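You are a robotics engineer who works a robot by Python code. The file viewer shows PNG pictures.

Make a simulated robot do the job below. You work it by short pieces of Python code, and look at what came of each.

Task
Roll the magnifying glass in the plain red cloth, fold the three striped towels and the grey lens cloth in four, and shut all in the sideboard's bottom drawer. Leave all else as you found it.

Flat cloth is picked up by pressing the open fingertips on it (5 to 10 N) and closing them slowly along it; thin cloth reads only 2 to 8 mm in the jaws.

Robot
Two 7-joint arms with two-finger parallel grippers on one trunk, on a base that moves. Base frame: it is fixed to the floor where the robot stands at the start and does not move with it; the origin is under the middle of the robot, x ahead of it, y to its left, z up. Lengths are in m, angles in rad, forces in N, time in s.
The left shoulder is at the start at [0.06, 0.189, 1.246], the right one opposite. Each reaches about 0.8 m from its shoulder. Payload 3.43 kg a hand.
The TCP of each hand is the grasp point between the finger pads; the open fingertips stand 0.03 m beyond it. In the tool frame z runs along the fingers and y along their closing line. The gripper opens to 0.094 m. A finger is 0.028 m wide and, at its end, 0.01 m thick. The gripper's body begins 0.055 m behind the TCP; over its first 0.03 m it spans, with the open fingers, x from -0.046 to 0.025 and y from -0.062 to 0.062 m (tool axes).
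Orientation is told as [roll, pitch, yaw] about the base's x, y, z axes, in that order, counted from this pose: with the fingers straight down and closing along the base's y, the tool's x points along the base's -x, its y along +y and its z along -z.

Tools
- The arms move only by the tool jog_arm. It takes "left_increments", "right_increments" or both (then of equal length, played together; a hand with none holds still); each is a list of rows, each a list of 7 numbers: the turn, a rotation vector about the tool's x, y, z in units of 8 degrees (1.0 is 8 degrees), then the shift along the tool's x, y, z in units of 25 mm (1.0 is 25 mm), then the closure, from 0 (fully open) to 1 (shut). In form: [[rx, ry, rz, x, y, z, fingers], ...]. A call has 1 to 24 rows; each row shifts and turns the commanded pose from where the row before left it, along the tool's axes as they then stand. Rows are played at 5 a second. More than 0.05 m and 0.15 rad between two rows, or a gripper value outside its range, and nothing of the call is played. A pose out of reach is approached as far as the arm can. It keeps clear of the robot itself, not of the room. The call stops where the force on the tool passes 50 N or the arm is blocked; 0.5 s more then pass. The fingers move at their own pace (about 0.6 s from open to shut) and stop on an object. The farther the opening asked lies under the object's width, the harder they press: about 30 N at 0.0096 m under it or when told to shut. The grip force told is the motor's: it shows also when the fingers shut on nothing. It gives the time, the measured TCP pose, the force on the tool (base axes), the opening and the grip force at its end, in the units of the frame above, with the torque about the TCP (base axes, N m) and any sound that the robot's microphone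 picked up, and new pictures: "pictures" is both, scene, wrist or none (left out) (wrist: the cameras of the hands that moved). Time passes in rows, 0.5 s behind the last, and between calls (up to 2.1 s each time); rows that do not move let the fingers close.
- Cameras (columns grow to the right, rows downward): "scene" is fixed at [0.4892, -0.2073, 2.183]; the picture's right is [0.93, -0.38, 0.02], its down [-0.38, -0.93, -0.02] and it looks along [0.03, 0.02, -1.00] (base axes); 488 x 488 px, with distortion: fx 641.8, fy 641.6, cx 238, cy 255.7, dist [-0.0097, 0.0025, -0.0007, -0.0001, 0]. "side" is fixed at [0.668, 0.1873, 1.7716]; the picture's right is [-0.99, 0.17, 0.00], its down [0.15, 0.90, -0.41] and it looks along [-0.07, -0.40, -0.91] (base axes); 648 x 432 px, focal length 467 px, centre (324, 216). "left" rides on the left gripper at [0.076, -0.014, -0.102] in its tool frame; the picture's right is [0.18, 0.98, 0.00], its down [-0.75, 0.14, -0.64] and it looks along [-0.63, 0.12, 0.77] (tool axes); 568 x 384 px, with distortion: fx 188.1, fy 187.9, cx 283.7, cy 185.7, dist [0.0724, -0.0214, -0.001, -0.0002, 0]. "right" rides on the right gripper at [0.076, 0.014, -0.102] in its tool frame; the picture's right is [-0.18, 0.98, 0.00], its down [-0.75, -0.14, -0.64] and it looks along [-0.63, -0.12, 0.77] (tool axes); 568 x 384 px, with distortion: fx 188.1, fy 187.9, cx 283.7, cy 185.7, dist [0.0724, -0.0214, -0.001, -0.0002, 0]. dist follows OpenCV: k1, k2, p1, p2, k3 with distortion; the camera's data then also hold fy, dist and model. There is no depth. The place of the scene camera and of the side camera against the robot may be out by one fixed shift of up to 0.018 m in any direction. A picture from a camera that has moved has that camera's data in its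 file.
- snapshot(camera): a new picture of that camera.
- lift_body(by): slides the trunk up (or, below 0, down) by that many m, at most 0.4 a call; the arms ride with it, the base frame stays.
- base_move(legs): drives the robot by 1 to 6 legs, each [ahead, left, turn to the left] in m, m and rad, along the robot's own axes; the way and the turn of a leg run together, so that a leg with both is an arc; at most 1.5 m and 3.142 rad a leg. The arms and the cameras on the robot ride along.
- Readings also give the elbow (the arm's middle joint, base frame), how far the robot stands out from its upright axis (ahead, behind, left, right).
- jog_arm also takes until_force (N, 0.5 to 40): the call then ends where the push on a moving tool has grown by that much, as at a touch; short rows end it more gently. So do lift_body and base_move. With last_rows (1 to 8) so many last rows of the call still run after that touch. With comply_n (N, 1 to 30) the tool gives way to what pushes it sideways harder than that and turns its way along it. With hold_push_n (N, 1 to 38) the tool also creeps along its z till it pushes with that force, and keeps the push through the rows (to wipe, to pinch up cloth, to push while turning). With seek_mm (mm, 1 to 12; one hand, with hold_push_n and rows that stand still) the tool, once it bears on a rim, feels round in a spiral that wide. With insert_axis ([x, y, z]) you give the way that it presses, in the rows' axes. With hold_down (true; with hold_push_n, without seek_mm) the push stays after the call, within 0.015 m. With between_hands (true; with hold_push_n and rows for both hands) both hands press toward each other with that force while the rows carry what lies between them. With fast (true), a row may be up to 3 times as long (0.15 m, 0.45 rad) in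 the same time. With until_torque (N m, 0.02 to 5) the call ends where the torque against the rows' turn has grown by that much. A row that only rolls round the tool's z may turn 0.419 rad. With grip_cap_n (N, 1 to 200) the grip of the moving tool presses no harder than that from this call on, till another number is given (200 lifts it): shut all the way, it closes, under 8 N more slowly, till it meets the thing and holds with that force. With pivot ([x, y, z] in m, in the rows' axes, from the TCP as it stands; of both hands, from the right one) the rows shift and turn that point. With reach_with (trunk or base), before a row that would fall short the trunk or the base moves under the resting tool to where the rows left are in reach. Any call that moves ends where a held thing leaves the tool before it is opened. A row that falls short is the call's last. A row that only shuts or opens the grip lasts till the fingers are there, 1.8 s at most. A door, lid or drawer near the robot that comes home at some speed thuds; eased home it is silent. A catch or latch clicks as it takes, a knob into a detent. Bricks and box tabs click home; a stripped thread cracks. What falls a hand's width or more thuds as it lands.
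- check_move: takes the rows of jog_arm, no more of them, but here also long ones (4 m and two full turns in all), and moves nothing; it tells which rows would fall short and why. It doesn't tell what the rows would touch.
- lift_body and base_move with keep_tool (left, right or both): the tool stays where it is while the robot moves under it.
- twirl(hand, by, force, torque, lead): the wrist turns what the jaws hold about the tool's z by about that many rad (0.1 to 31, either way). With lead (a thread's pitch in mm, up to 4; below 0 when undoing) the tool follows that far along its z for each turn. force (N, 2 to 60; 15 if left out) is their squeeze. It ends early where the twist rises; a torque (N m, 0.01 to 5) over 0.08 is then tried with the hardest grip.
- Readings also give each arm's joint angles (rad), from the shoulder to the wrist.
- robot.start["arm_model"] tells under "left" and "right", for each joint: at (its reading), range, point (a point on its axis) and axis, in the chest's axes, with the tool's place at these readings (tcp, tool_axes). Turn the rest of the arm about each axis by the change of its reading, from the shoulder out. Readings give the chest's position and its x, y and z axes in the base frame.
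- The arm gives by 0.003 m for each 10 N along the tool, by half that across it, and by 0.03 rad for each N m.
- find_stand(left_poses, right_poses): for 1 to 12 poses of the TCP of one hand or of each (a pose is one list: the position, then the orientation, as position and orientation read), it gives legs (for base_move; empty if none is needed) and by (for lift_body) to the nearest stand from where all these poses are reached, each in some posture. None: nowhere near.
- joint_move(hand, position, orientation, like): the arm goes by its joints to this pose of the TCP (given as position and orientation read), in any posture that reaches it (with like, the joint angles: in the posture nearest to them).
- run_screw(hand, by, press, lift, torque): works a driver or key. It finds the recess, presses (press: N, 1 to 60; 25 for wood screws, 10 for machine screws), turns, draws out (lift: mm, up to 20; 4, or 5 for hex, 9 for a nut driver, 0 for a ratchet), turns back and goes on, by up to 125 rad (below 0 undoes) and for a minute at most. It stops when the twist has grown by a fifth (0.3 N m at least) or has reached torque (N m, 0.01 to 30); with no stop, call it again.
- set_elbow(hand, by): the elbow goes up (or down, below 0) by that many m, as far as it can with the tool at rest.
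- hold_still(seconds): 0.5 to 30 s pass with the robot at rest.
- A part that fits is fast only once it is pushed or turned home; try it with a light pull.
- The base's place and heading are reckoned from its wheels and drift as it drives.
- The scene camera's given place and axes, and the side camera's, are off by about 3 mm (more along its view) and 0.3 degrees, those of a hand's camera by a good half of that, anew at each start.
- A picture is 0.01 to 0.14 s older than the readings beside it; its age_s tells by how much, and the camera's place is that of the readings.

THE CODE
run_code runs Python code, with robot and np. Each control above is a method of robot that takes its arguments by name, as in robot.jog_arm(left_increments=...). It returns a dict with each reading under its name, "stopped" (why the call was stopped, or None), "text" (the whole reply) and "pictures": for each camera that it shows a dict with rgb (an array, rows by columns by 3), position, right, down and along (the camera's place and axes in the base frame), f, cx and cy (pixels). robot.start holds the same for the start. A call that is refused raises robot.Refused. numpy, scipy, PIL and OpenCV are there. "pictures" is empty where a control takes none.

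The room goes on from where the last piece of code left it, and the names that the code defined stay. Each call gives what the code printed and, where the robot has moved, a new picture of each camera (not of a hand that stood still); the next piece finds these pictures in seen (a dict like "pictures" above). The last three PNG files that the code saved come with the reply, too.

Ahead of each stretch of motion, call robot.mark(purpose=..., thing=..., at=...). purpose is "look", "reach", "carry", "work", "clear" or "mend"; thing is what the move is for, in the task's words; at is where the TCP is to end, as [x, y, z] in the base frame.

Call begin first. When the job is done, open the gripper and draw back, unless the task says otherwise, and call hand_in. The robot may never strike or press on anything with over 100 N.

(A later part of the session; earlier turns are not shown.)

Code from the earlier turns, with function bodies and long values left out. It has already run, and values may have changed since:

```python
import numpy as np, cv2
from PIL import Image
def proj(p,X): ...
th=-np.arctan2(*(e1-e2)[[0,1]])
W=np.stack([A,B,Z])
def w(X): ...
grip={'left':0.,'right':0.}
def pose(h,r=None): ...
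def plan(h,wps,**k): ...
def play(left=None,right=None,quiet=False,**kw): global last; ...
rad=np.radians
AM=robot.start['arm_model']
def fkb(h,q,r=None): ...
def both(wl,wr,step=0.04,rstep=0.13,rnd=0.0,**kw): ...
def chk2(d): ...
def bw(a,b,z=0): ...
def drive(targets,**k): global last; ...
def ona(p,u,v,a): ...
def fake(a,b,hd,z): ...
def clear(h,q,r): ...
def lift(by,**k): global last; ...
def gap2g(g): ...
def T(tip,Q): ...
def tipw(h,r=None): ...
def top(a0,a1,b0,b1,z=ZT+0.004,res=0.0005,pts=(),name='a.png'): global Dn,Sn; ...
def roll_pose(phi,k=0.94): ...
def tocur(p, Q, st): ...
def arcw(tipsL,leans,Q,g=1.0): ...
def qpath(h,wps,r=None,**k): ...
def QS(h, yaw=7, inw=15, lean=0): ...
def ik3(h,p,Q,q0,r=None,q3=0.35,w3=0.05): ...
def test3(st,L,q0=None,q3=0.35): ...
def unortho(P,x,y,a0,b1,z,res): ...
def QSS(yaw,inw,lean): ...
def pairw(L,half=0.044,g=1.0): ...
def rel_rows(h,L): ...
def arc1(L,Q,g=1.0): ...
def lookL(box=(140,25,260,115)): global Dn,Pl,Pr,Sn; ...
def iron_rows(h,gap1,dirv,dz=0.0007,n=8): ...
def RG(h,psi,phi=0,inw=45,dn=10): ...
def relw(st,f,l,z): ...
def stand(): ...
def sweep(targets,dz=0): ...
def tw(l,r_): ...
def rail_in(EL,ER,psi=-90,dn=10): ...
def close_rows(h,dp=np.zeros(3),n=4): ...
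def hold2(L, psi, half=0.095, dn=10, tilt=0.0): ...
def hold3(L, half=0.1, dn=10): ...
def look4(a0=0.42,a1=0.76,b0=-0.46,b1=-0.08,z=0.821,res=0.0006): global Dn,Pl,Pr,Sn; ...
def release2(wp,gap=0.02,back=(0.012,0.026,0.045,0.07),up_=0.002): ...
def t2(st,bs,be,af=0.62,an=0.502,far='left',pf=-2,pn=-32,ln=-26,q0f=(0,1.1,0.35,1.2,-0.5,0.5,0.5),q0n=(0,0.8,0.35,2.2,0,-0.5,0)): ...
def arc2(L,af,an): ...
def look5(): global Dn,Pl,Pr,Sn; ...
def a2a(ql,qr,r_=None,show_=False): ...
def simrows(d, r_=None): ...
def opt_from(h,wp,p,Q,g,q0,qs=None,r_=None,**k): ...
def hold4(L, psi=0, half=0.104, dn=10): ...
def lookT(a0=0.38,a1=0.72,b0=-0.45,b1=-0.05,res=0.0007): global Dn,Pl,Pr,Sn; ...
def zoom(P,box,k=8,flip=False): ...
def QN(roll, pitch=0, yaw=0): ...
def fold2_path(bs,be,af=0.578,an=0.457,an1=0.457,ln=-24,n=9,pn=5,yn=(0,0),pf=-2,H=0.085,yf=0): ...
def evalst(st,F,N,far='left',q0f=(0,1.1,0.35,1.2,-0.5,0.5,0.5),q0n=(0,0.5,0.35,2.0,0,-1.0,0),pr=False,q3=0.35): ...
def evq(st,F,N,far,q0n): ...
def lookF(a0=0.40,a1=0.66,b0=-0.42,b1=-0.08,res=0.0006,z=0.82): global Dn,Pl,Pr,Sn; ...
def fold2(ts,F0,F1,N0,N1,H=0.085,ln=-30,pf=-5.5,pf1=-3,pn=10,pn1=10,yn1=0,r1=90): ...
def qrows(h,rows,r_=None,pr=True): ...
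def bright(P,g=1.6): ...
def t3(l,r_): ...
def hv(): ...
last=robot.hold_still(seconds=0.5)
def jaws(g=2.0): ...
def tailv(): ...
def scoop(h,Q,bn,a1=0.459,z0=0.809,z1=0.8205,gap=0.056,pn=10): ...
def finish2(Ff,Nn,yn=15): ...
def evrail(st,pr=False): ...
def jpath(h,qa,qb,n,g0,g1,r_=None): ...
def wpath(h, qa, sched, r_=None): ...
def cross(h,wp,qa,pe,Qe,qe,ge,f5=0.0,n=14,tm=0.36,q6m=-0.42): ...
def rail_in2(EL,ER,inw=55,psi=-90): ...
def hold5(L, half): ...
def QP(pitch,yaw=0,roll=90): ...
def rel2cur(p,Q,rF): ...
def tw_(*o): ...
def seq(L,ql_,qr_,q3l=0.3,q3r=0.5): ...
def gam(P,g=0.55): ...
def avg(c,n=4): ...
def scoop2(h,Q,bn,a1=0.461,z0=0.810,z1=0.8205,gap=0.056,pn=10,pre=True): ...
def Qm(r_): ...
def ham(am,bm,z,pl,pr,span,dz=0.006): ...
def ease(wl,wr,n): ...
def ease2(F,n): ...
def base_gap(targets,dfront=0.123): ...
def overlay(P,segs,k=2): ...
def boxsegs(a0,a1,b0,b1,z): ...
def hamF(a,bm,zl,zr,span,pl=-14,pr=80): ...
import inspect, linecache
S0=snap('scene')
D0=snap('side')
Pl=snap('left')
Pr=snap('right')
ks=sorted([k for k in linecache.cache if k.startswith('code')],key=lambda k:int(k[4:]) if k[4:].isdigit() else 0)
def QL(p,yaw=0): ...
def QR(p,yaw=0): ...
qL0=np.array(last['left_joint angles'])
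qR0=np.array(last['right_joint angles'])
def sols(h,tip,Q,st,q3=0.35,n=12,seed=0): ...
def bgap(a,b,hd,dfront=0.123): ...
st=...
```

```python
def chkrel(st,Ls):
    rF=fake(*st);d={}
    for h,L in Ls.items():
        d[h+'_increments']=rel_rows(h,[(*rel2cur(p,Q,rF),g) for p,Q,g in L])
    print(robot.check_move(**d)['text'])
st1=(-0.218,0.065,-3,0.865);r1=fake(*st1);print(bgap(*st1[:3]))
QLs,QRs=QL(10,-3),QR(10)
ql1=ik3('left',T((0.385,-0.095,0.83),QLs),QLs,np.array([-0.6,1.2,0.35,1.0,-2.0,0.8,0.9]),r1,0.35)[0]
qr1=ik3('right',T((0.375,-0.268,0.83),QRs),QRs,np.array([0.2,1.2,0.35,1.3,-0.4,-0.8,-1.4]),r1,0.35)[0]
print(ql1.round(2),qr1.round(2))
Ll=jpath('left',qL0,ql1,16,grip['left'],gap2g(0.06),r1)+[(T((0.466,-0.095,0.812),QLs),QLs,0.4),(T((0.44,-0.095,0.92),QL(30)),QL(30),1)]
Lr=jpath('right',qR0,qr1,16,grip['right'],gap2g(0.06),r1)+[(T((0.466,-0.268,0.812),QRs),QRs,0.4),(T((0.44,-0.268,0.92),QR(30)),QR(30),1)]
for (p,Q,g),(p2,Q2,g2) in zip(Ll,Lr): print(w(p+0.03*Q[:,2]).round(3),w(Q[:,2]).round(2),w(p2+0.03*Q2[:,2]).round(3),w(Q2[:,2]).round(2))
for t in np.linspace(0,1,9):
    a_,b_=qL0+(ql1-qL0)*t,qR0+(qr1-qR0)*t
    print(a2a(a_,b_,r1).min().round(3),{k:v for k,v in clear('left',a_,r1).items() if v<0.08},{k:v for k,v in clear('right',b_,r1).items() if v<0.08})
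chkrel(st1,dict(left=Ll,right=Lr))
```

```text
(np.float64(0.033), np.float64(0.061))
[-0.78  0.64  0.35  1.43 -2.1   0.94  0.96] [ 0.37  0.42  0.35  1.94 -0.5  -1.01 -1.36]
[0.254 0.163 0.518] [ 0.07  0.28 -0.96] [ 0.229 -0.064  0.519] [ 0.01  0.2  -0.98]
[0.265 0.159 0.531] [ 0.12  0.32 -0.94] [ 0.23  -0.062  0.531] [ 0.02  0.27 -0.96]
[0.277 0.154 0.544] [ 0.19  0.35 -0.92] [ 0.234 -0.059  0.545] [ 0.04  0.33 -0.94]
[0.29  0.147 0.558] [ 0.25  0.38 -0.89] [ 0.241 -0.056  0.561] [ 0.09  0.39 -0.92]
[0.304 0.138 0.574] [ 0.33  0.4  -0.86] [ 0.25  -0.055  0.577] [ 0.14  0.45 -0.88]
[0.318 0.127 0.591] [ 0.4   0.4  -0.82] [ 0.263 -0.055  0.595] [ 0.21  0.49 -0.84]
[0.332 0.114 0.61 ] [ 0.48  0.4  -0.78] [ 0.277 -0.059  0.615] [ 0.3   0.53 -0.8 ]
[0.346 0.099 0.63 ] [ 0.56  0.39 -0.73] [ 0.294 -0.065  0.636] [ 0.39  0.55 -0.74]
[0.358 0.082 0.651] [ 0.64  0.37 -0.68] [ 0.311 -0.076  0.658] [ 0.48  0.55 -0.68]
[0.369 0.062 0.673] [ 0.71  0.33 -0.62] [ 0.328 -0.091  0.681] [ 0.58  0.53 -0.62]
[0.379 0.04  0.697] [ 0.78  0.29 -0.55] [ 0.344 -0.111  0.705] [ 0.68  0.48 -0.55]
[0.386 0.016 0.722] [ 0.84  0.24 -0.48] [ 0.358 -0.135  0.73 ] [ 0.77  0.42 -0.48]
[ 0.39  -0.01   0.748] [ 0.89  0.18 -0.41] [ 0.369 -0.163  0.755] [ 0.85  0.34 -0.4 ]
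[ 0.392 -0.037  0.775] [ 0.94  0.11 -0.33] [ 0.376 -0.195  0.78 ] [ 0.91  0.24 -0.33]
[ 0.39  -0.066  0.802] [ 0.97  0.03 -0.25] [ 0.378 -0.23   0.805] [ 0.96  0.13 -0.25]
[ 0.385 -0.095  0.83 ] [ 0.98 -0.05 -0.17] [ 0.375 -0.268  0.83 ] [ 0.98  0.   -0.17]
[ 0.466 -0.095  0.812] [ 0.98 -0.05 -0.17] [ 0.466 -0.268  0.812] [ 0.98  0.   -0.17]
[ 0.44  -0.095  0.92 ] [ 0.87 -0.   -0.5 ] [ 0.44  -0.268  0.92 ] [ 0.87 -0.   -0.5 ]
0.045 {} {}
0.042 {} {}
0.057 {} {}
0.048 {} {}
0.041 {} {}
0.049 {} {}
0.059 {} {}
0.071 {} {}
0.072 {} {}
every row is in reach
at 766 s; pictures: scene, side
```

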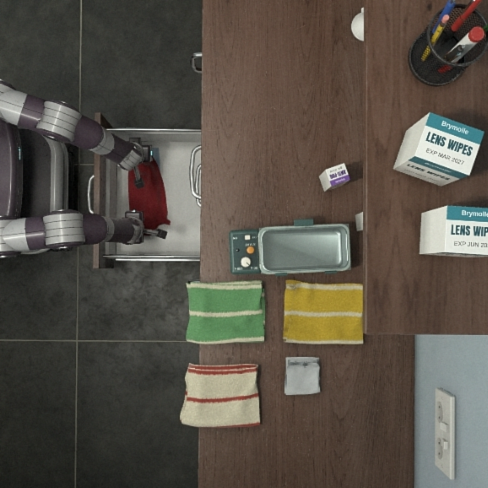

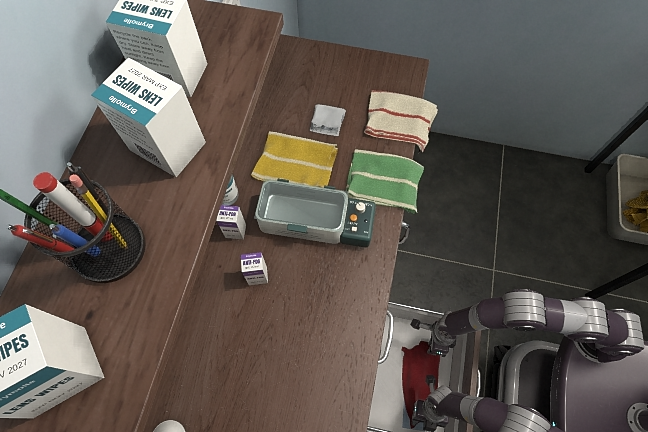

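```python
robot.mark(purpose='reach',thing='green and beige striped towels',at=[float(x) for x in T((0.461,-0.095,0.8205),QLs)])
lift(0.29)
sweep([(-0.218,0.065,th+rad(-3))]);base_gap([(-0.218,0.065,th+rad(-3))])
drive([(-0.218,0.065,th+rad(-3))]);print(stand())
ql1=ik3('left',T((0.39,-0.095,0.822),QLs),QLs,ql1,last,0.35)[0]
qr1=ik3('right',T((0.38,-0.268,0.822),QRs),QRs,qr1,last,0.35)[0];print(ql1.round(2),qr1.round(2))
def jp(h,q1,n,pe,Qe,ge,ease=True):
    q0=np.array(last[h+'_joint angles']);p0,Q0=pose(h);a0=fkb(h,q0)[0];a1=fkb(h,q1)[0];out=[]
    for t in np.linspace(0,1,n+1)[1:]:
        u=0.6*t+0.4*(1-np.cos(np.pi*t))/2 if ease else t
        p_,Q_=fkb(h,q0+(q1-q0)*u)[:2];out.append((p_+(p0-a0)*(1-u)+(pe-a1)*u,Q_,grip[h]+(ge-grip[h])*u))
    out[-1]=(pe,Qe,ge);return out
d=dict(left=rel_rows('left',jp('left',ql1,24,T((0.39,-0.095,0.822),QLs),QLs,gap2g(0.062))),right=rel_rows('right',jp('right',qr1,24,T((0.38,-0.268,0.822),QRs),QRs,gap2g(0.062))))
def rowmax(d):
    return {h:(round(np.linalg.norm(np.array(v)[:,:3],axis=1).max()*rad(8),3),round(np.linalg.norm(np.array(v)[:,3:6],axis=1).max()*0.025,3)) for h,v in d.items()}
print(rowmax(d));simrows(d);chk2(d)
```

```text
t 770.1 stopped None base [-0.1057, 0.3007, -0.41] chest z 0.8237
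  left W [0.243  0.3508 0.4923] o [-0.004 -0.246  1.168] F [0.2, 0.8, -0.1] gap 0.0446 gf 0.1
  right W [0.2428 0.1207 0.4931] o [-0.146  0.002  2.74 ] F [-0.3, 0.1, -0.4] gap 0.018 gf 0.1
{'rtab': 0.092}
([0.038, 0.037, 0.036, 0.034, 0.033], np.float64(0.033), 'table', np.float64(0.061))
[[ 0.0015 -0.1713 -0.0401]]
t 771.9 stopped None base [-0.1785, 0.145, -0.444] chest z 0.8233
  left W [0.2436 0.162  0.4928] o [-0.004 -0.246  1.129] F [-0.3, 1.2, 0.2] gap 0.0446 gf 0.1
  right W [ 0.2349 -0.0675  0.4934] o [-0.148  0.002  2.702] F [-0.3, 0.2, -0.3] gap 0.018 gf 0.1
base W [-0.2207  0.0645] -0.04625092100095157
(np.float64(-0.22073033264754677), np.float64(0.06453967964983512), np.float64(-2.64998257194751), 0.8233)
[-0.78  0.58  0.35  1.4  -2.05  0.89  0.87] [ 0.38  0.32  0.35  1.93 -0.54 -0.91 -1.3 ]
{'left': (np.float64(0.16), np.float64(0.025)), 'right': (np.float64(0.104), np.float64(0.026))}
arm gaps [0.099 0.099 0.099 0.098 0.097 0.097 0.096 0.095 0.094 0.093 0.092 0.091
 0.09  0.088 0.087 0.085 0.084 0.082 0.08  0.078 0.076 0.074 0.072 0.071] 
hand gaps [0.044 0.042 0.04  0.041 0.045 0.051 0.059 0.058 0.052 0.048 0.046 0.045
 0.047 0.051 0.054 0.058 0.059 0.062 0.067 0.072 0.075 0.08  0.082 0.081] 
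 {} [-0.78  0.58  0.34  1.4  -2.05  0.89  0.87] [ 0.38  0.25  0.49  1.84 -0.55 -0.89 -1.28]
24 every row is in reach
at 772 s; pictures: scene, right, left, side
```

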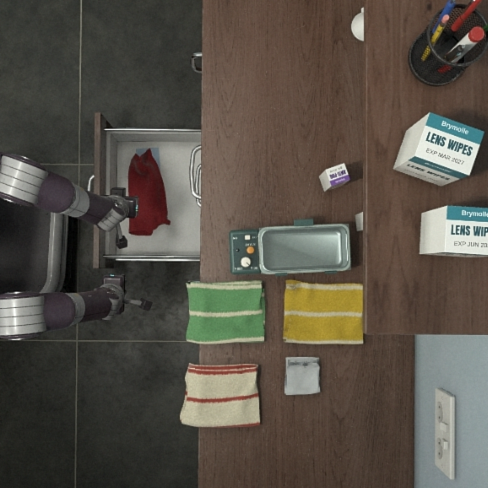

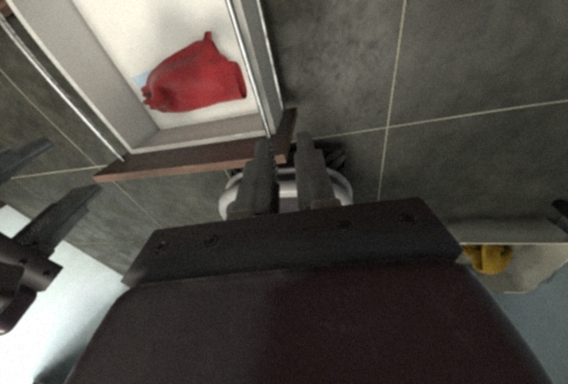

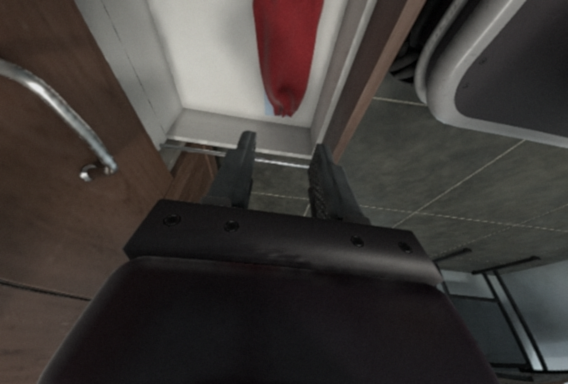

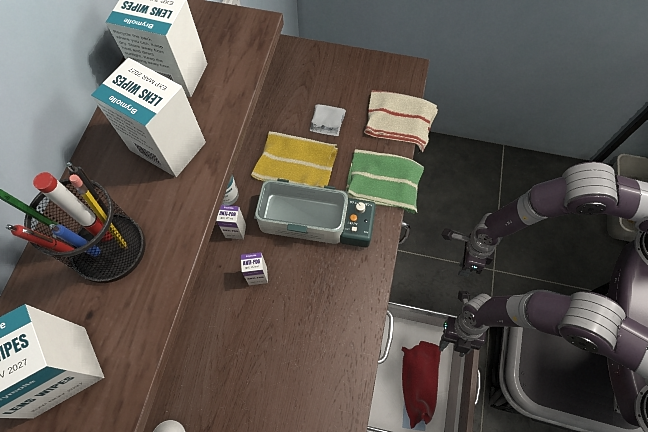

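```python
d=dict(left=rel_rows('left',jp('left',ql1,24,T((0.39,-0.095,0.822),QLs),QLs,gap2g(0.062),False)),right=rel_rows('right',jp('right',qr1,24,T((0.38,-0.268,0.822),QRs),QRs,gap2g(0.062),False)))
print(rowmax(d))
if chk2(d): play(**d)
print(last['left_joint angles'],last['right_joint angles'],stand())
def upr(P,h):
    im=gam(P,0.7)['rgb'];return np.rot90(im,1 if h=='right' else -1)
def lookS(box=(150,0,420,230),k=4):
    global Pl,Pr
    print(tipw('left'),tipw('right'));Pl=avg('left',3);Pr=avg('right',4)
    Image.fromarray(np.hstack([zoom(gam(P,0.7),box,k) for P in(Pl,Pr)])).save('a.png')
lookS()
```

```text
{'left': (np.float64(0.139), np.float64(0.026)), 'right': (np.float64(0.097), np.float64(0.027))}
24 every row is in reach
t 777.9 stopped None base [-0.1785, 0.1451, -0.444] chest z 0.8234
  left W [ 0.3601 -0.0924  0.8269] o [ 1.393 -0.007 -2.016] F [0.6, 1.6, 2.5] gap 0.0626 gf 0.1
  right W [ 0.3505 -0.2674  0.8278] o [-1.398  0.     1.174] F [1.4, -2.1, 0.3] gap 0.0619 gf 0.0
[-0.78, 0.541, 0.408, 1.372, -2.044, 0.883, 0.857] [0.377, 0.22, 0.52, 1.826, -0.548, -0.887, -1.279] (np.float64(-0.22076906705974708), np.float64(0.06463187317081953), np.float64(-2.64998257194751), 0.8234)
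[ 0.3896 -0.0939  0.8216] [ 0.3801 -0.2674  0.8226]
at 778 s; pictures: scene, right, left, side
```

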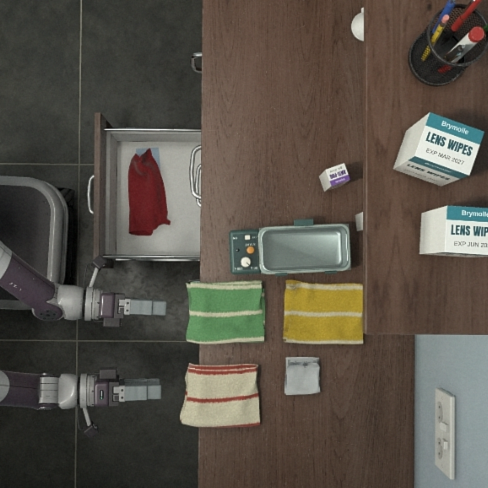

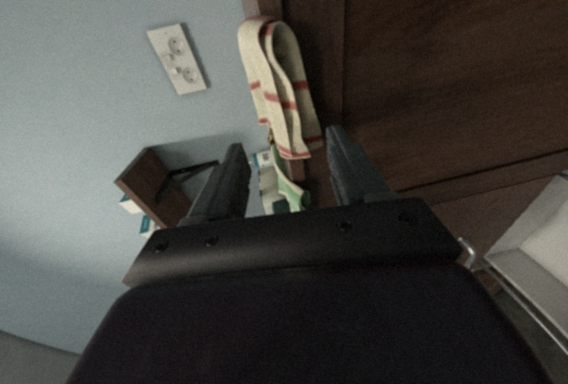

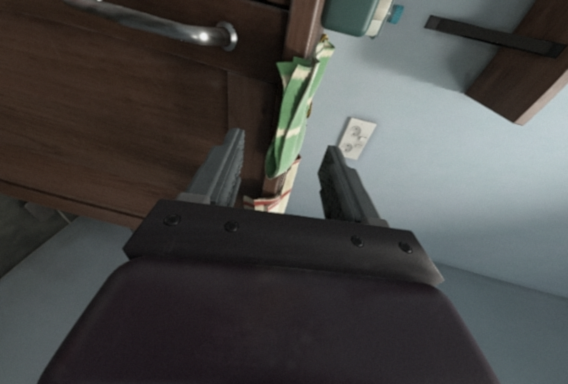

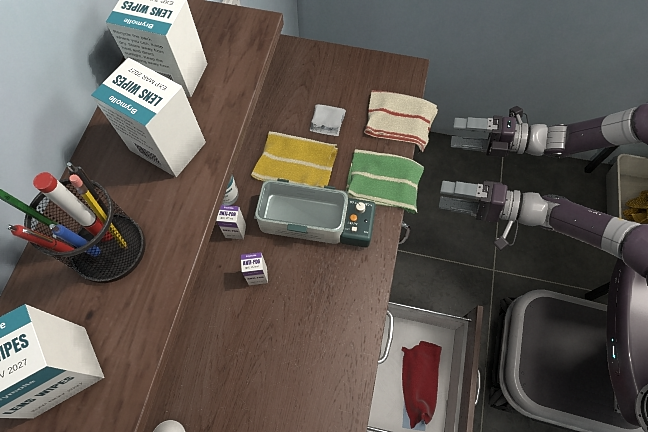

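```python
def edgeov(P,box,k=6,g=0.6):
    im=zoom(gam(P,g),box,k)
    for z,c in((0.817,(0,255,0)),(0.797,(255,255,0))):
        for b in np.arange(-0.44,0.06,0.02):
            X=bw(0.4623,b,z)
            if (X-P['position'])@P['along']<0.03: continue
            u,v=proj(P,[X])[0];cv2.circle(im,(int((u-box[0]+.5)*k),int((v-box[1]+.5)*k)),2,c,-1)
    return im
Image.fromarray(np.hstack([edgeov(Pl,(215,0,365,210),5),edgeov(Pr,(215,0,365,210),5)])).save('a.png')
top(0.30,0.66,-0.42,0.02,res=0.0005,name='c.png',pts=[tipw('left'),tipw('right')])
```

```text
at 778 s; pictures: a.png, c.png
```

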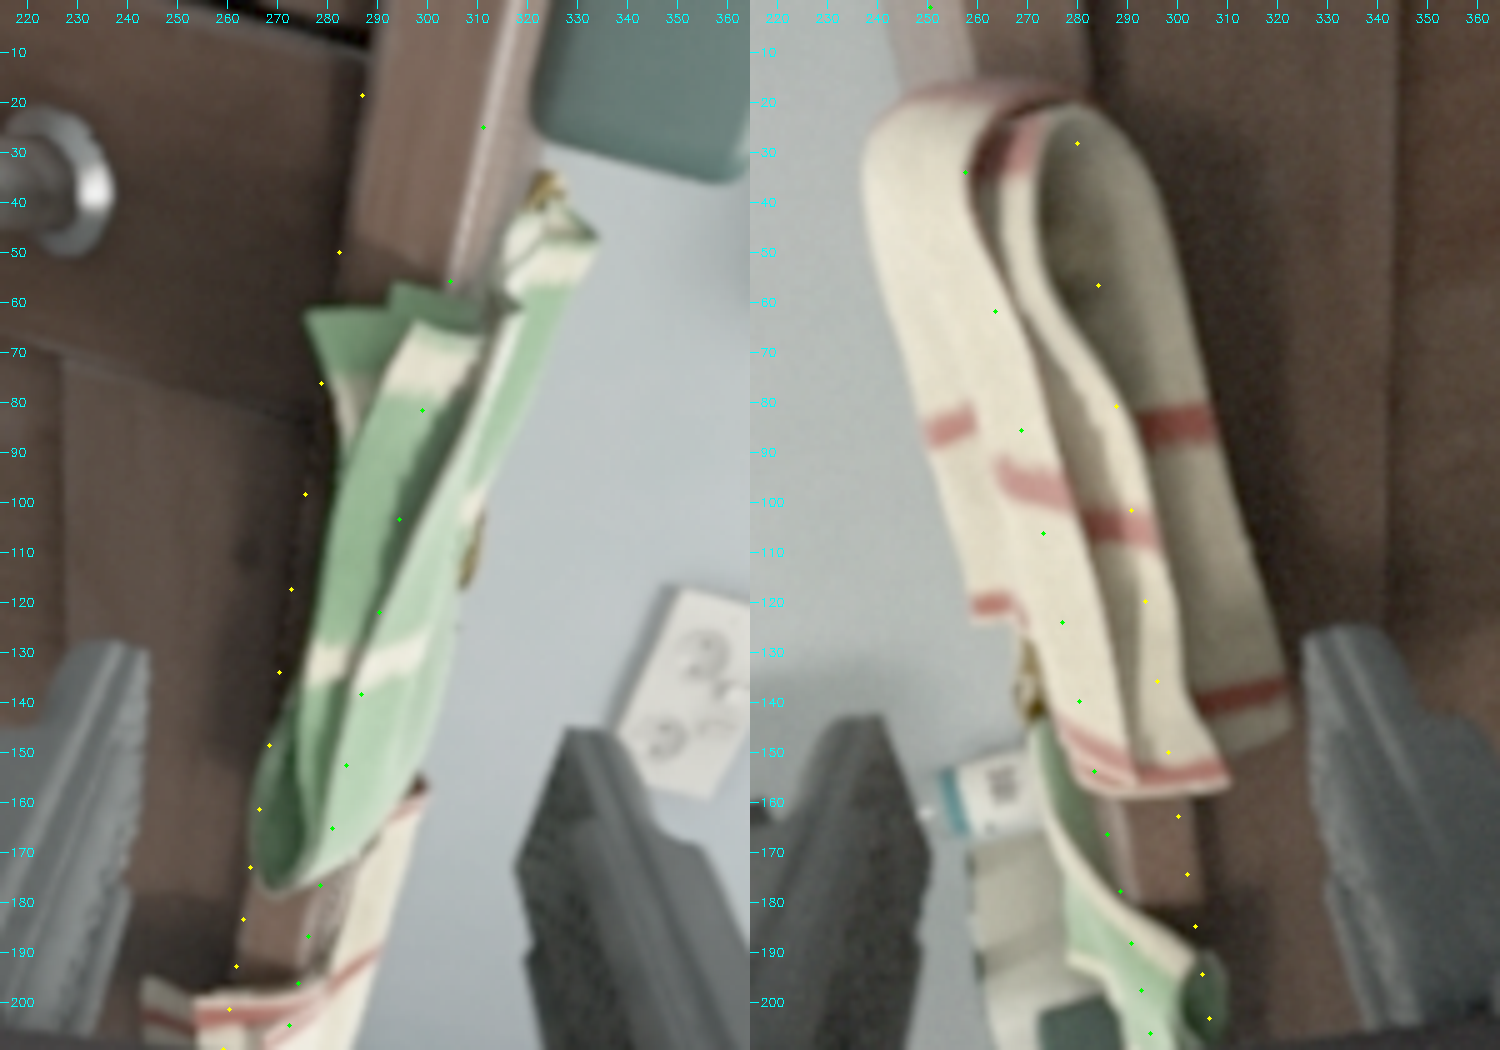

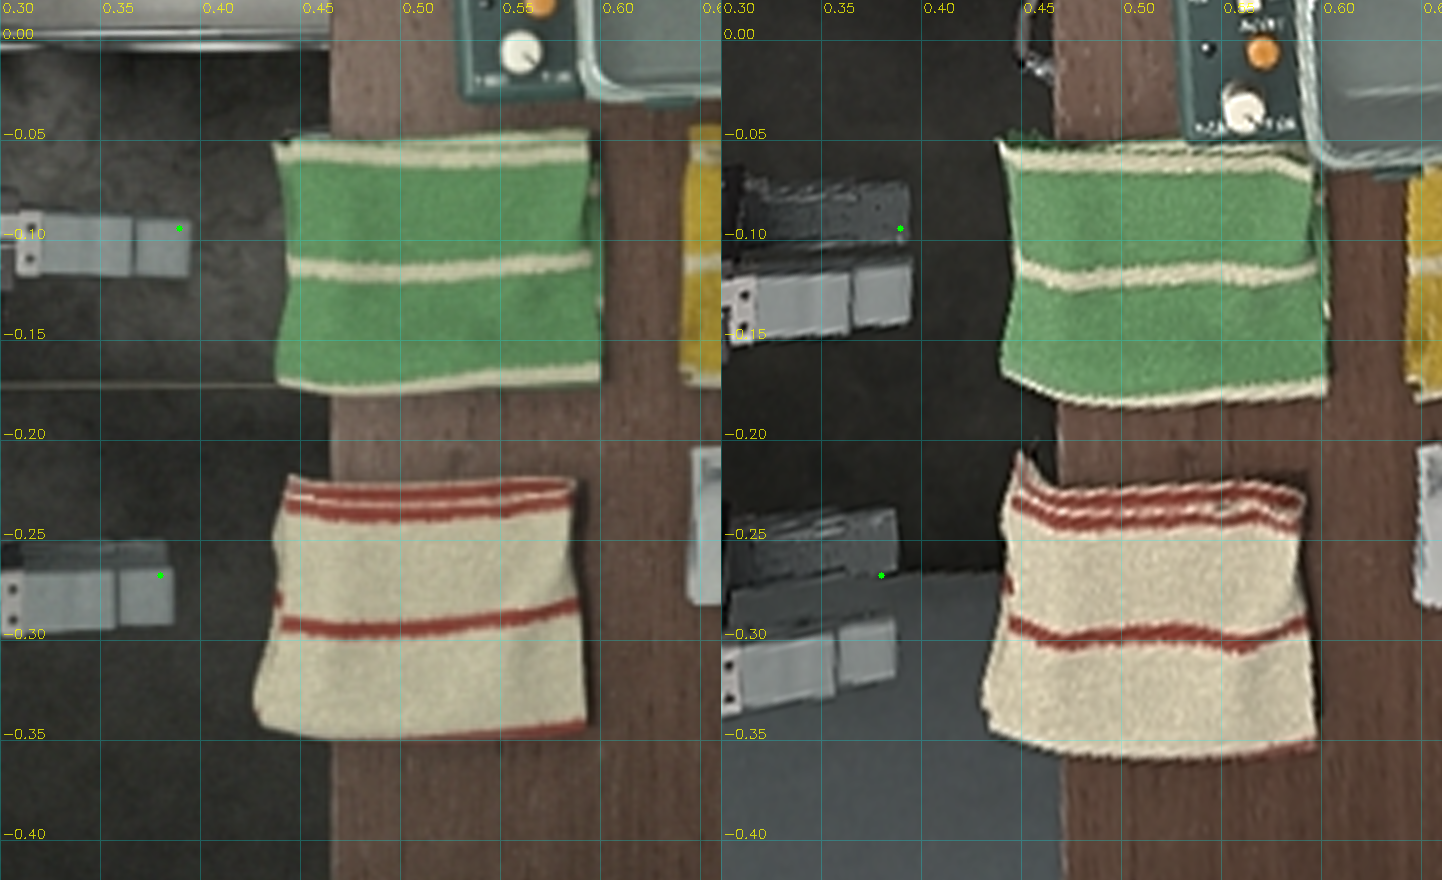

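```python
for nm,P,pts in(('beige',Pr,[(307,84),(322,138),(296,40),(296,106),(279,100),(250,86),(310,154)]),('green',Pl,[(276,62),(276,132),(284,130),(274,135),(265,160),(309,102)])):
    for uv in pts: print(nm,uv,[w(ona(P,*uv,a)).round(3) for a in(0.44,0.455)])
for P,h in((Pl,'left'),(Pr,'right')):
    p,Q=pose(h);print(h,proj(P,[p+Q@[0,s_*0.031,0.03] for s_ in(-1,1)]).round(1))
```

```text
beige (307, 84) [array([ 0.44 , -0.298,  0.783]), array([ 0.455, -0.294,  0.779])]
beige (322, 138) [array([ 0.44 , -0.24 ,  0.771]), array([ 0.455, -0.232,  0.767])]
beige (296, 40) [array([ 0.44 , -0.331,  0.789]), array([ 0.455, -0.33 ,  0.786])]
beige (296, 106) [array([ 0.44 , -0.281,  0.796]), array([ 0.455, -0.277,  0.793])]
beige (279, 100) [array([ 0.44 , -0.291,  0.812]), array([ 0.455, -0.287,  0.81 ])]
beige (250, 86) [array([ 0.44 , -0.308,  0.835]), array([ 0.455, -0.305,  0.835])]
beige (310, 154) [array([ 0.44 , -0.223,  0.787]), array([ 0.455, -0.214,  0.784])]
green (276, 62) [array([ 0.44 , -0.046,  0.797]), array([ 0.455, -0.048,  0.794])]
green (276, 132) [array([ 0.44 , -0.104,  0.806]), array([ 0.455, -0.112,  0.804])]
green (284, 130) [array([ 0.44 , -0.1  ,  0.814]), array([ 0.455, -0.107,  0.812])]
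green (274, 135) [array([ 0.44 , -0.108,  0.805]), array([ 0.455, -0.116,  0.802])]
green (265, 160) [array([ 0.44 , -0.142,  0.799]), array([ 0.455, -0.153,  0.796])]
green (309, 102) [array([ 0.44 , -0.068,  0.831]), array([ 0.455, -0.073,  0.831])]
left [[244.1 145.8]
 [320.4 158.4]]
right [[245.6 159.7]
 [321.5 147.2]]
at 778 s; pictures: none, as the robot has not moved
```

```python
QLs=QL(8,-2);QRs=QR(-25)
bl,br=-0.104,-0.277
robot.mark(purpose='reach',thing='green and beige striped towels',at=[float(x) for x in T((0.461,bl,0.8205),QLs)])
d=both([(T((0.428,bl,0.816),QLs),QLs,gap2g(0.058))],[(T((0.42,br,0.797),QRs),QRs,gap2g(0.072))],step=0.02,rstep=0.1)
simrows(d)
if chk2(d): play(**d)
Pl0,Pr0=Pl,Pr
Pl=avg('left',3);Pr=avg('right',4);print(tipw('left'),tipw('right'))
Image.fromarray(np.hstack([edgeov(Pl,(215,10,365,220),5),edgeov(Pr,(215,10,365,220),5)])).save('a.png')
```

```text
arm gaps [0.068 0.065 0.063 0.061 0.059 0.057 0.054] 
hand gaps [0.078 0.075 0.073 0.071 0.069 0.067 0.064] 
 {} [-0.74  0.71  0.35  1.2  -2.05  0.86  0.81] [ 0.34  0.74  0.65  1.37 -0.35 -1.65 -1.43]
7 every row is in reach
t 779.7 stopped None base [-0.1785, 0.1451, -0.444] chest z 0.8234
  left W [ 0.3978 -0.1029  0.8205] o [ 1.433 -0.007 -2.005] F [0.4, 1.6, 2.2] gap 0.0595 gf 0.1
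  right W [ 0.3923 -0.277   0.7835] o [-2.007 -0.001  1.173] F [3.1, -3.5, -0.1] gap 0.071 gf 0.1
[ 0.4275 -0.1041  0.8164] [ 0.4195 -0.277   0.7962]
at 780 s; pictures: scene, right, left, side, a.png
```

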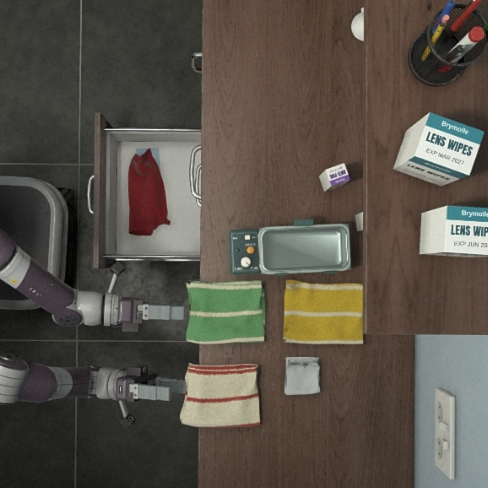

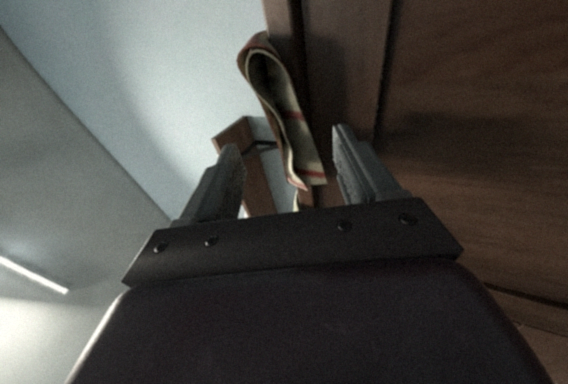

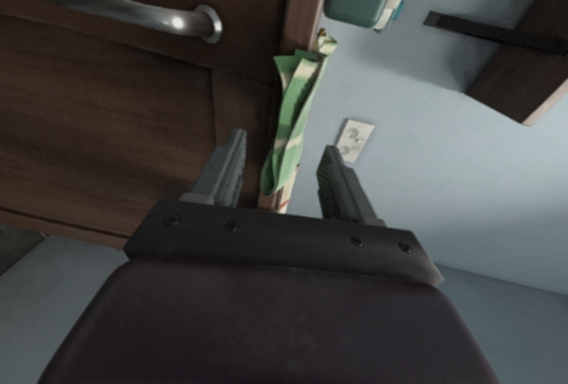

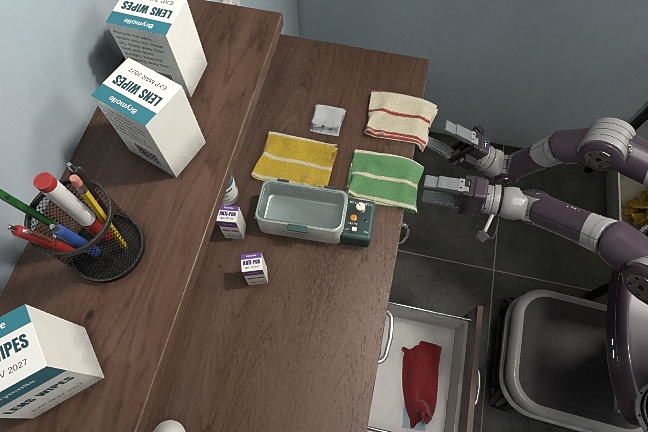

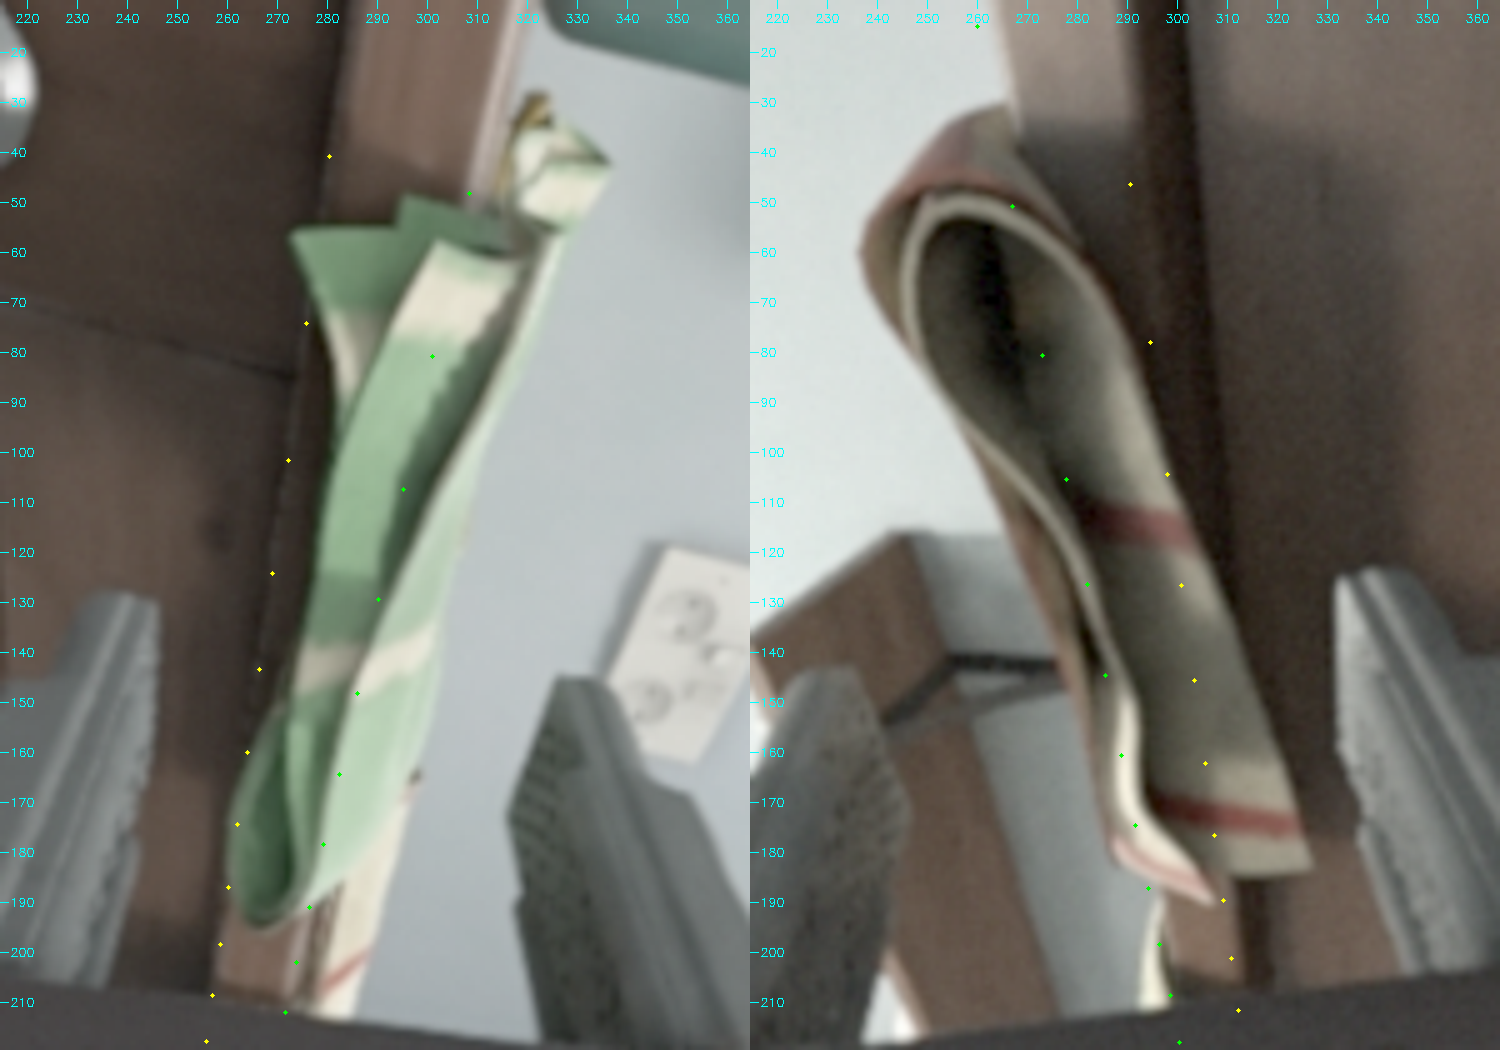

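```python
for a_,b_ in(((307,84),(302.5,117)),((322,138),(325.5,175)),((323,145),(327,183)),((310,156),(307.5,190.5)),((278,21),(257,49)),((277,19),(280,57))):tw_((Pr0,*a_),(Pr,*b_))
print()
for a_,b_ in(((275.5,62),(272.5,56)),((293,56),(295.5,48.5)),((298,64),(302,58)),((319,61),(329,55)),((276,133),(274,145)),((284.5,133),(286,147)),((269,178),(267,195))):tw_((Pl0,*a_),(Pl,*b_))
Pr=avg('right',8);Pr0b=Pr0
Image.fromarray(np.hstack([zoom(gam(Pr,0.45),(230,20,340,200),6),zoom(gam(Pl0,0.6),(230,150,320,230),12)[:1080].repeat(1,0) if False else np.zeros((1080,10,3),np.uint8),zoom(gam(Pr0,0.45),(230,5,340,185),6)])).save('a.png')
```

```text
[ 0.438 -0.299  0.784] [0.0002, 0.0002]
[ 0.445 -0.238  0.77 ] [0.0009, 0.0009]
[ 0.445 -0.228  0.769] [0.0006, 0.0006]
[ 0.438 -0.222  0.788] [0.0, 0.0]
[ 0.427 -0.345  0.803] [0.0001, 0.0001]
[ 0.447 -0.341  0.8  ] [0.0047, 0.0047]

[ 0.445 -0.047  0.796] [0.0001, 0.0001]
[ 0.443 -0.039  0.809] [0.0003, 0.0003]
[ 0.438 -0.043  0.815] [0.0001, 0.0001]
[ 0.442 -0.038  0.831] [0.0004, 0.0004]
[ 0.422 -0.096  0.809] [0.0001, 0.0001]
[ 0.403 -0.084  0.818] [0.0002, 0.0002]
[ 0.432 -0.16   0.809] [0.0006, 0.0006]
at 780 s; pictures: a.png
```

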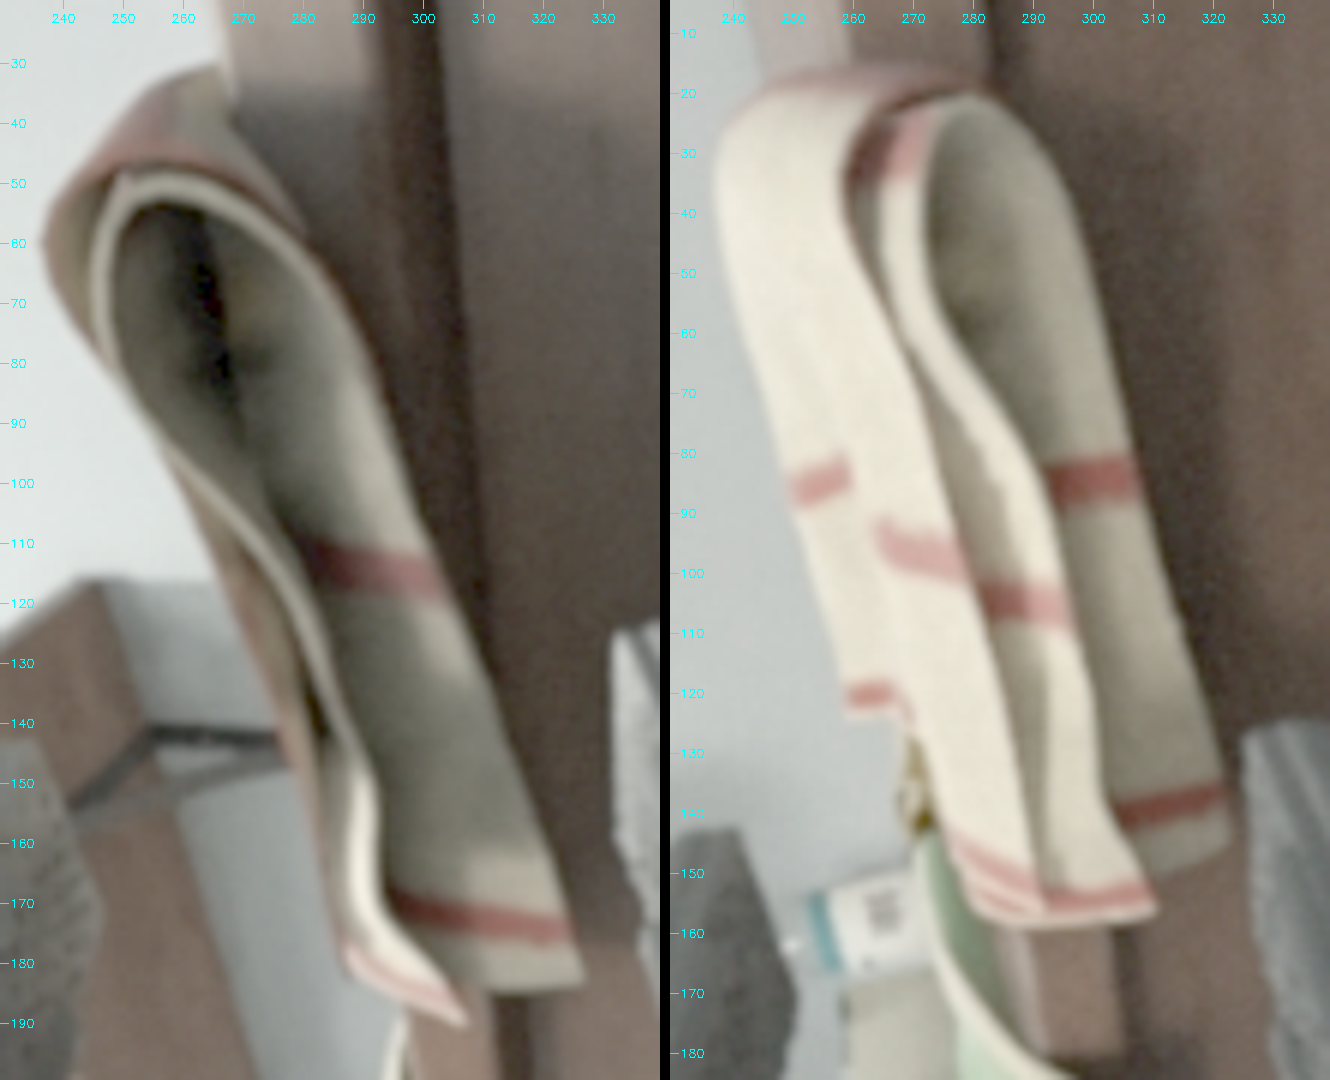

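```python
bl,br=-0.102,-0.281
def scoop_rows(Q,bn,a_in,z_in,gap,a1,z1):
    L=[(T((a_in+(a1-a_in)*t,bn,z_in+(z1-z_in)*min(1,t*1.15)),Q),Q,gap2g(gap*(1-t))) for t in(0.2,0.4,0.6,0.8)]+[(T((a1,bn,z1),Q),Q,1.0)]*3
    return L
d=both([(T((0.4645,bl,0.816),QLs),QLs,gap2g(0.058))],[(T((0.447,br,0.8096),QRs),QRs,gap2g(0.072))],step=0.013)
play(**d,until_force=6)
if not last['stopped']:
    play(left=rel_rows('left',scoop_rows(QLs,bl,0.4645,0.816,0.058,0.4605,0.822)),right=rel_rows('right',scoop_rows(QRs,br,0.447,0.8096,0.072,0.4555,0.8215)))
Pl=avg('left',3);Pr=avg('right',4);print(tipw('left'),tipw('right'))
Image.fromarray(np.hstack([edgeov(Pl,(215,10,365,220),5),edgeov(Pr,(215,10,365,220),5)])).save('a.png')
```

```text
t 781.8 stopped None base [-0.1785, 0.1451, -0.444] chest z 0.8234
  left W [ 0.4354 -0.1009  0.8204] o [ 1.433 -0.007 -2.005] F [1.0, 1.5, 3.0] gap 0.0595 gf 0.0
  right W [ 0.4199 -0.2815  0.7972] o [-2.007 -0.003  1.173] F [3.1, -3.7, -0.2] gap 0.071 gf 0.1
t 783.3 stopped None base [-0.1785, 0.1451, -0.444] chest z 0.8234
  left W [ 0.4309 -0.1008  0.8261] o [ 1.43  -0.003 -2.007] F [0.7, 1.2, 2.5] gap 0.006 gf 30.2
  right W [ 0.4277 -0.2814  0.8089] o [-2.002  0.002  1.173] F [2.9, -3.6, -0.2] gap 0.005 gf 29.7
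[ 0.4605 -0.1019  0.8219] [ 0.4549 -0.2814  0.8214]
at 784 s; pictures: scene, right, left, side, a.png
```

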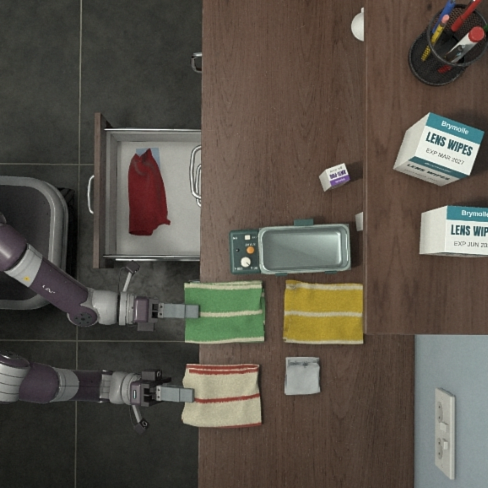

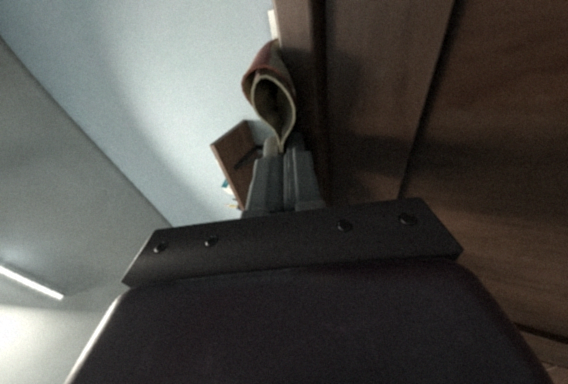

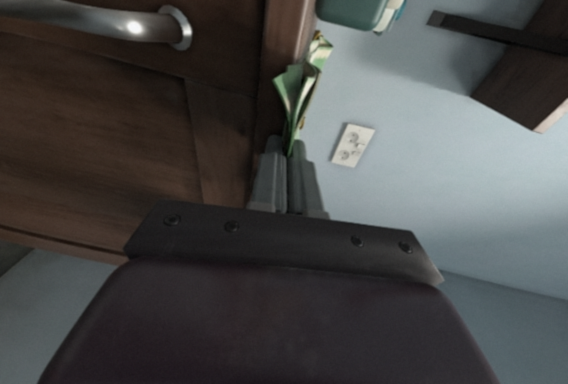

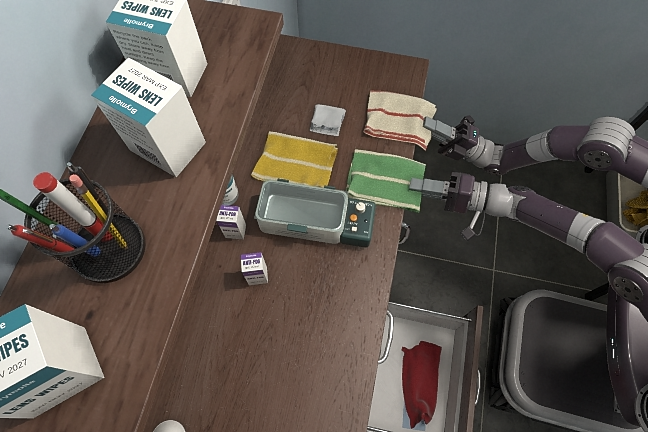

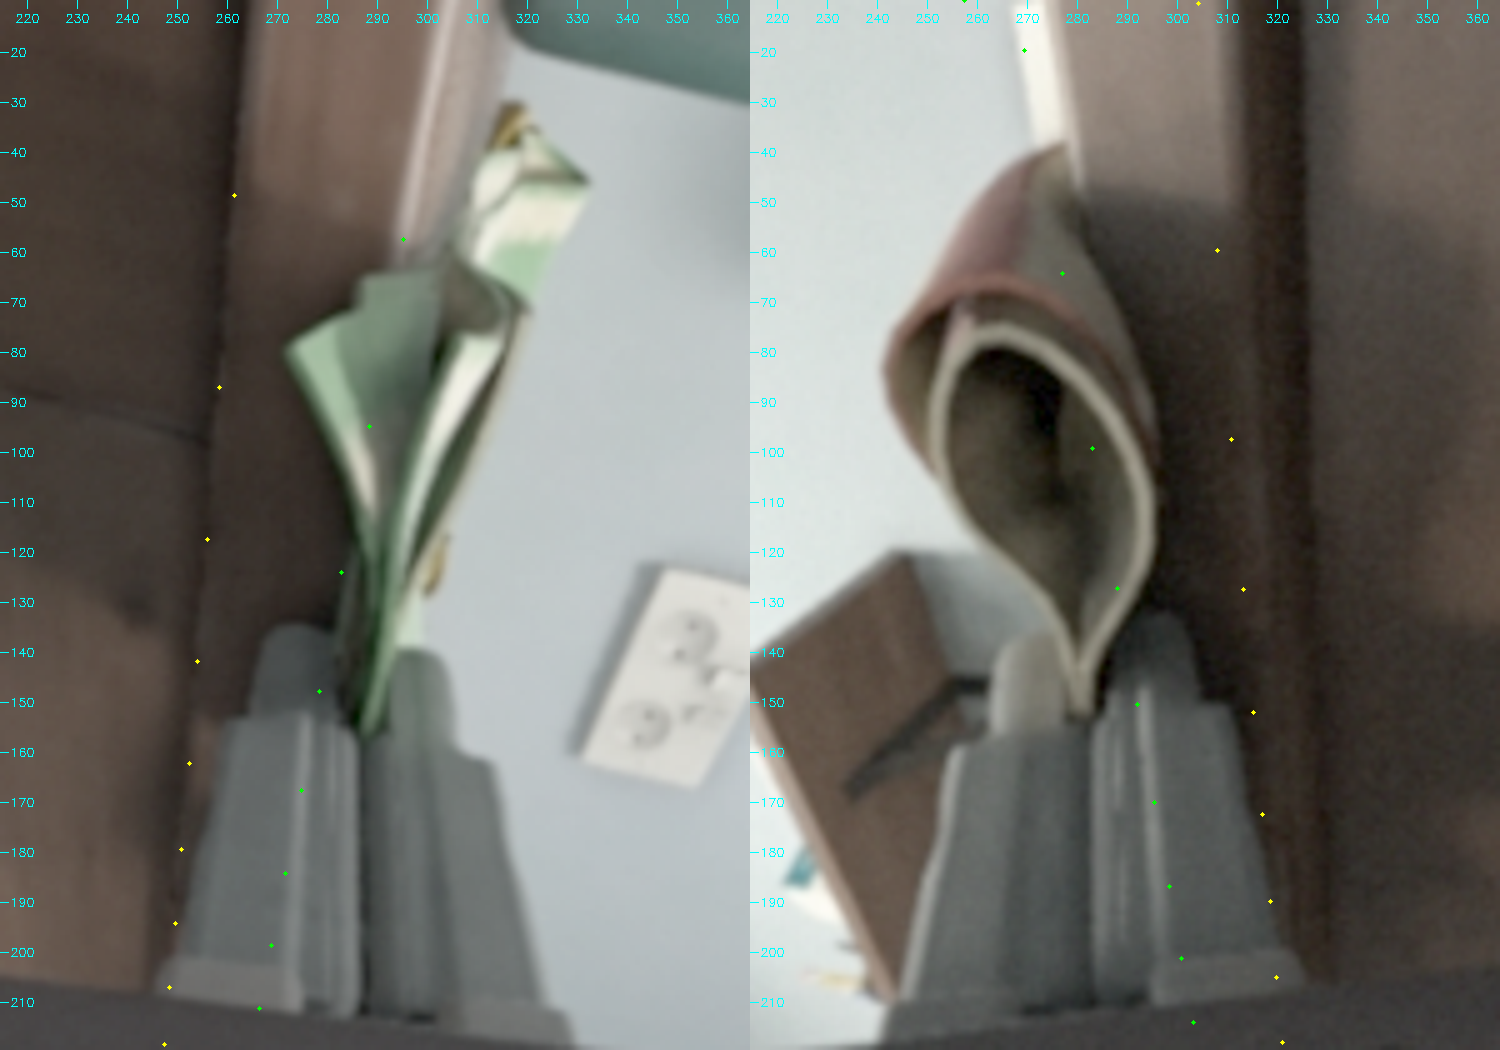

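```python
robot.mark(purpose='carry',thing='green and beige striped towels',at=[float(x) for x in bw(0.34,0.22,0.13)])
wl=[(T((0.458,bl,0.845),QL(10,-2)),QL(10,-2),1),(T((0.435,bl,0.895),QL(15,-3)),QL(15,-3),1),(T((0.395,bl,0.925),QL(20,-5)),QL(20,-5),1),(T((0.365,bl+0.01,0.925),QL(20,-6)),QL(20,-6),1)]
wr=[(T((0.455,br,0.845),QR(-12)),QR(-12),1),(T((0.435,br,0.895),QR(6)),QR(6),1),(T((0.395,br,0.925),QR(18)),QR(18),1),(T((0.365,br+0.012,0.925),QR(20)),QR(20),1)]
d=dict(left=plan('left',wl,step=0.014,rstep=0.2,rnd=0.02,n=14),right=plan('right',wr,step=0.014,rstep=0.2,rnd=0.02,n=14))
print(rowmax(d));simrows(d);qrows('left',d['left']);chk2(d)
```

```text
{'left': (np.float64(0.022), np.float64(0.012)), 'right': (np.float64(0.095), np.float64(0.013))}
arm gaps [0.065 0.065 0.066 0.067 0.068 0.068 0.069 0.07  0.071 0.073 0.074 0.075
 0.076 0.077] 
hand gaps [0.075 0.075 0.076 0.077 0.078 0.078 0.079 0.08  0.081 0.083 0.084 0.085
 0.086 0.087] 
 {} [-0.78  0.39  0.17  1.44 -1.55  0.66  0.3 ] [ 0.39  0.1   0.2   1.85 -1.15 -0.44 -0.62]
[[-0.7   0.77  0.3   1.11 -2.04  0.79  0.74]
 [-0.7   0.77  0.27  1.1  -1.98  0.77  0.68]
 [-0.7   0.75  0.25  1.12 -1.93  0.75  0.63]
 [-0.7   0.73  0.24  1.13 -1.89  0.74  0.59]
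 [-0.71  0.7   0.22  1.15 -1.84  0.72  0.54]
 [-0.71  0.68  0.2   1.17 -1.79  0.7   0.48]
 [-0.71  0.66  0.18  1.18 -1.74  0.69  0.43]
 [-0.72  0.64  0.17  1.2  -1.68  0.68  0.38]
 [-0.73  0.61  0.15  1.23 -1.63  0.67  0.33]
 [-0.73  0.58  0.14  1.25 -1.59  0.67  0.29]
 [-0.74  0.55  0.13  1.28 -1.54  0.66  0.25]
 [-0.75  0.52  0.12  1.31 -1.5   0.66  0.22]
 [-0.76  0.48  0.13  1.35 -1.5   0.66  0.23]
 [-0.77  0.43  0.15  1.39 -1.53  0.66  0.26]
 [-0.78  0.39  0.17  1.44 -1.55  0.66  0.3 ]]
14 every row is in reach
at 784 s; pictures: scene, side
```

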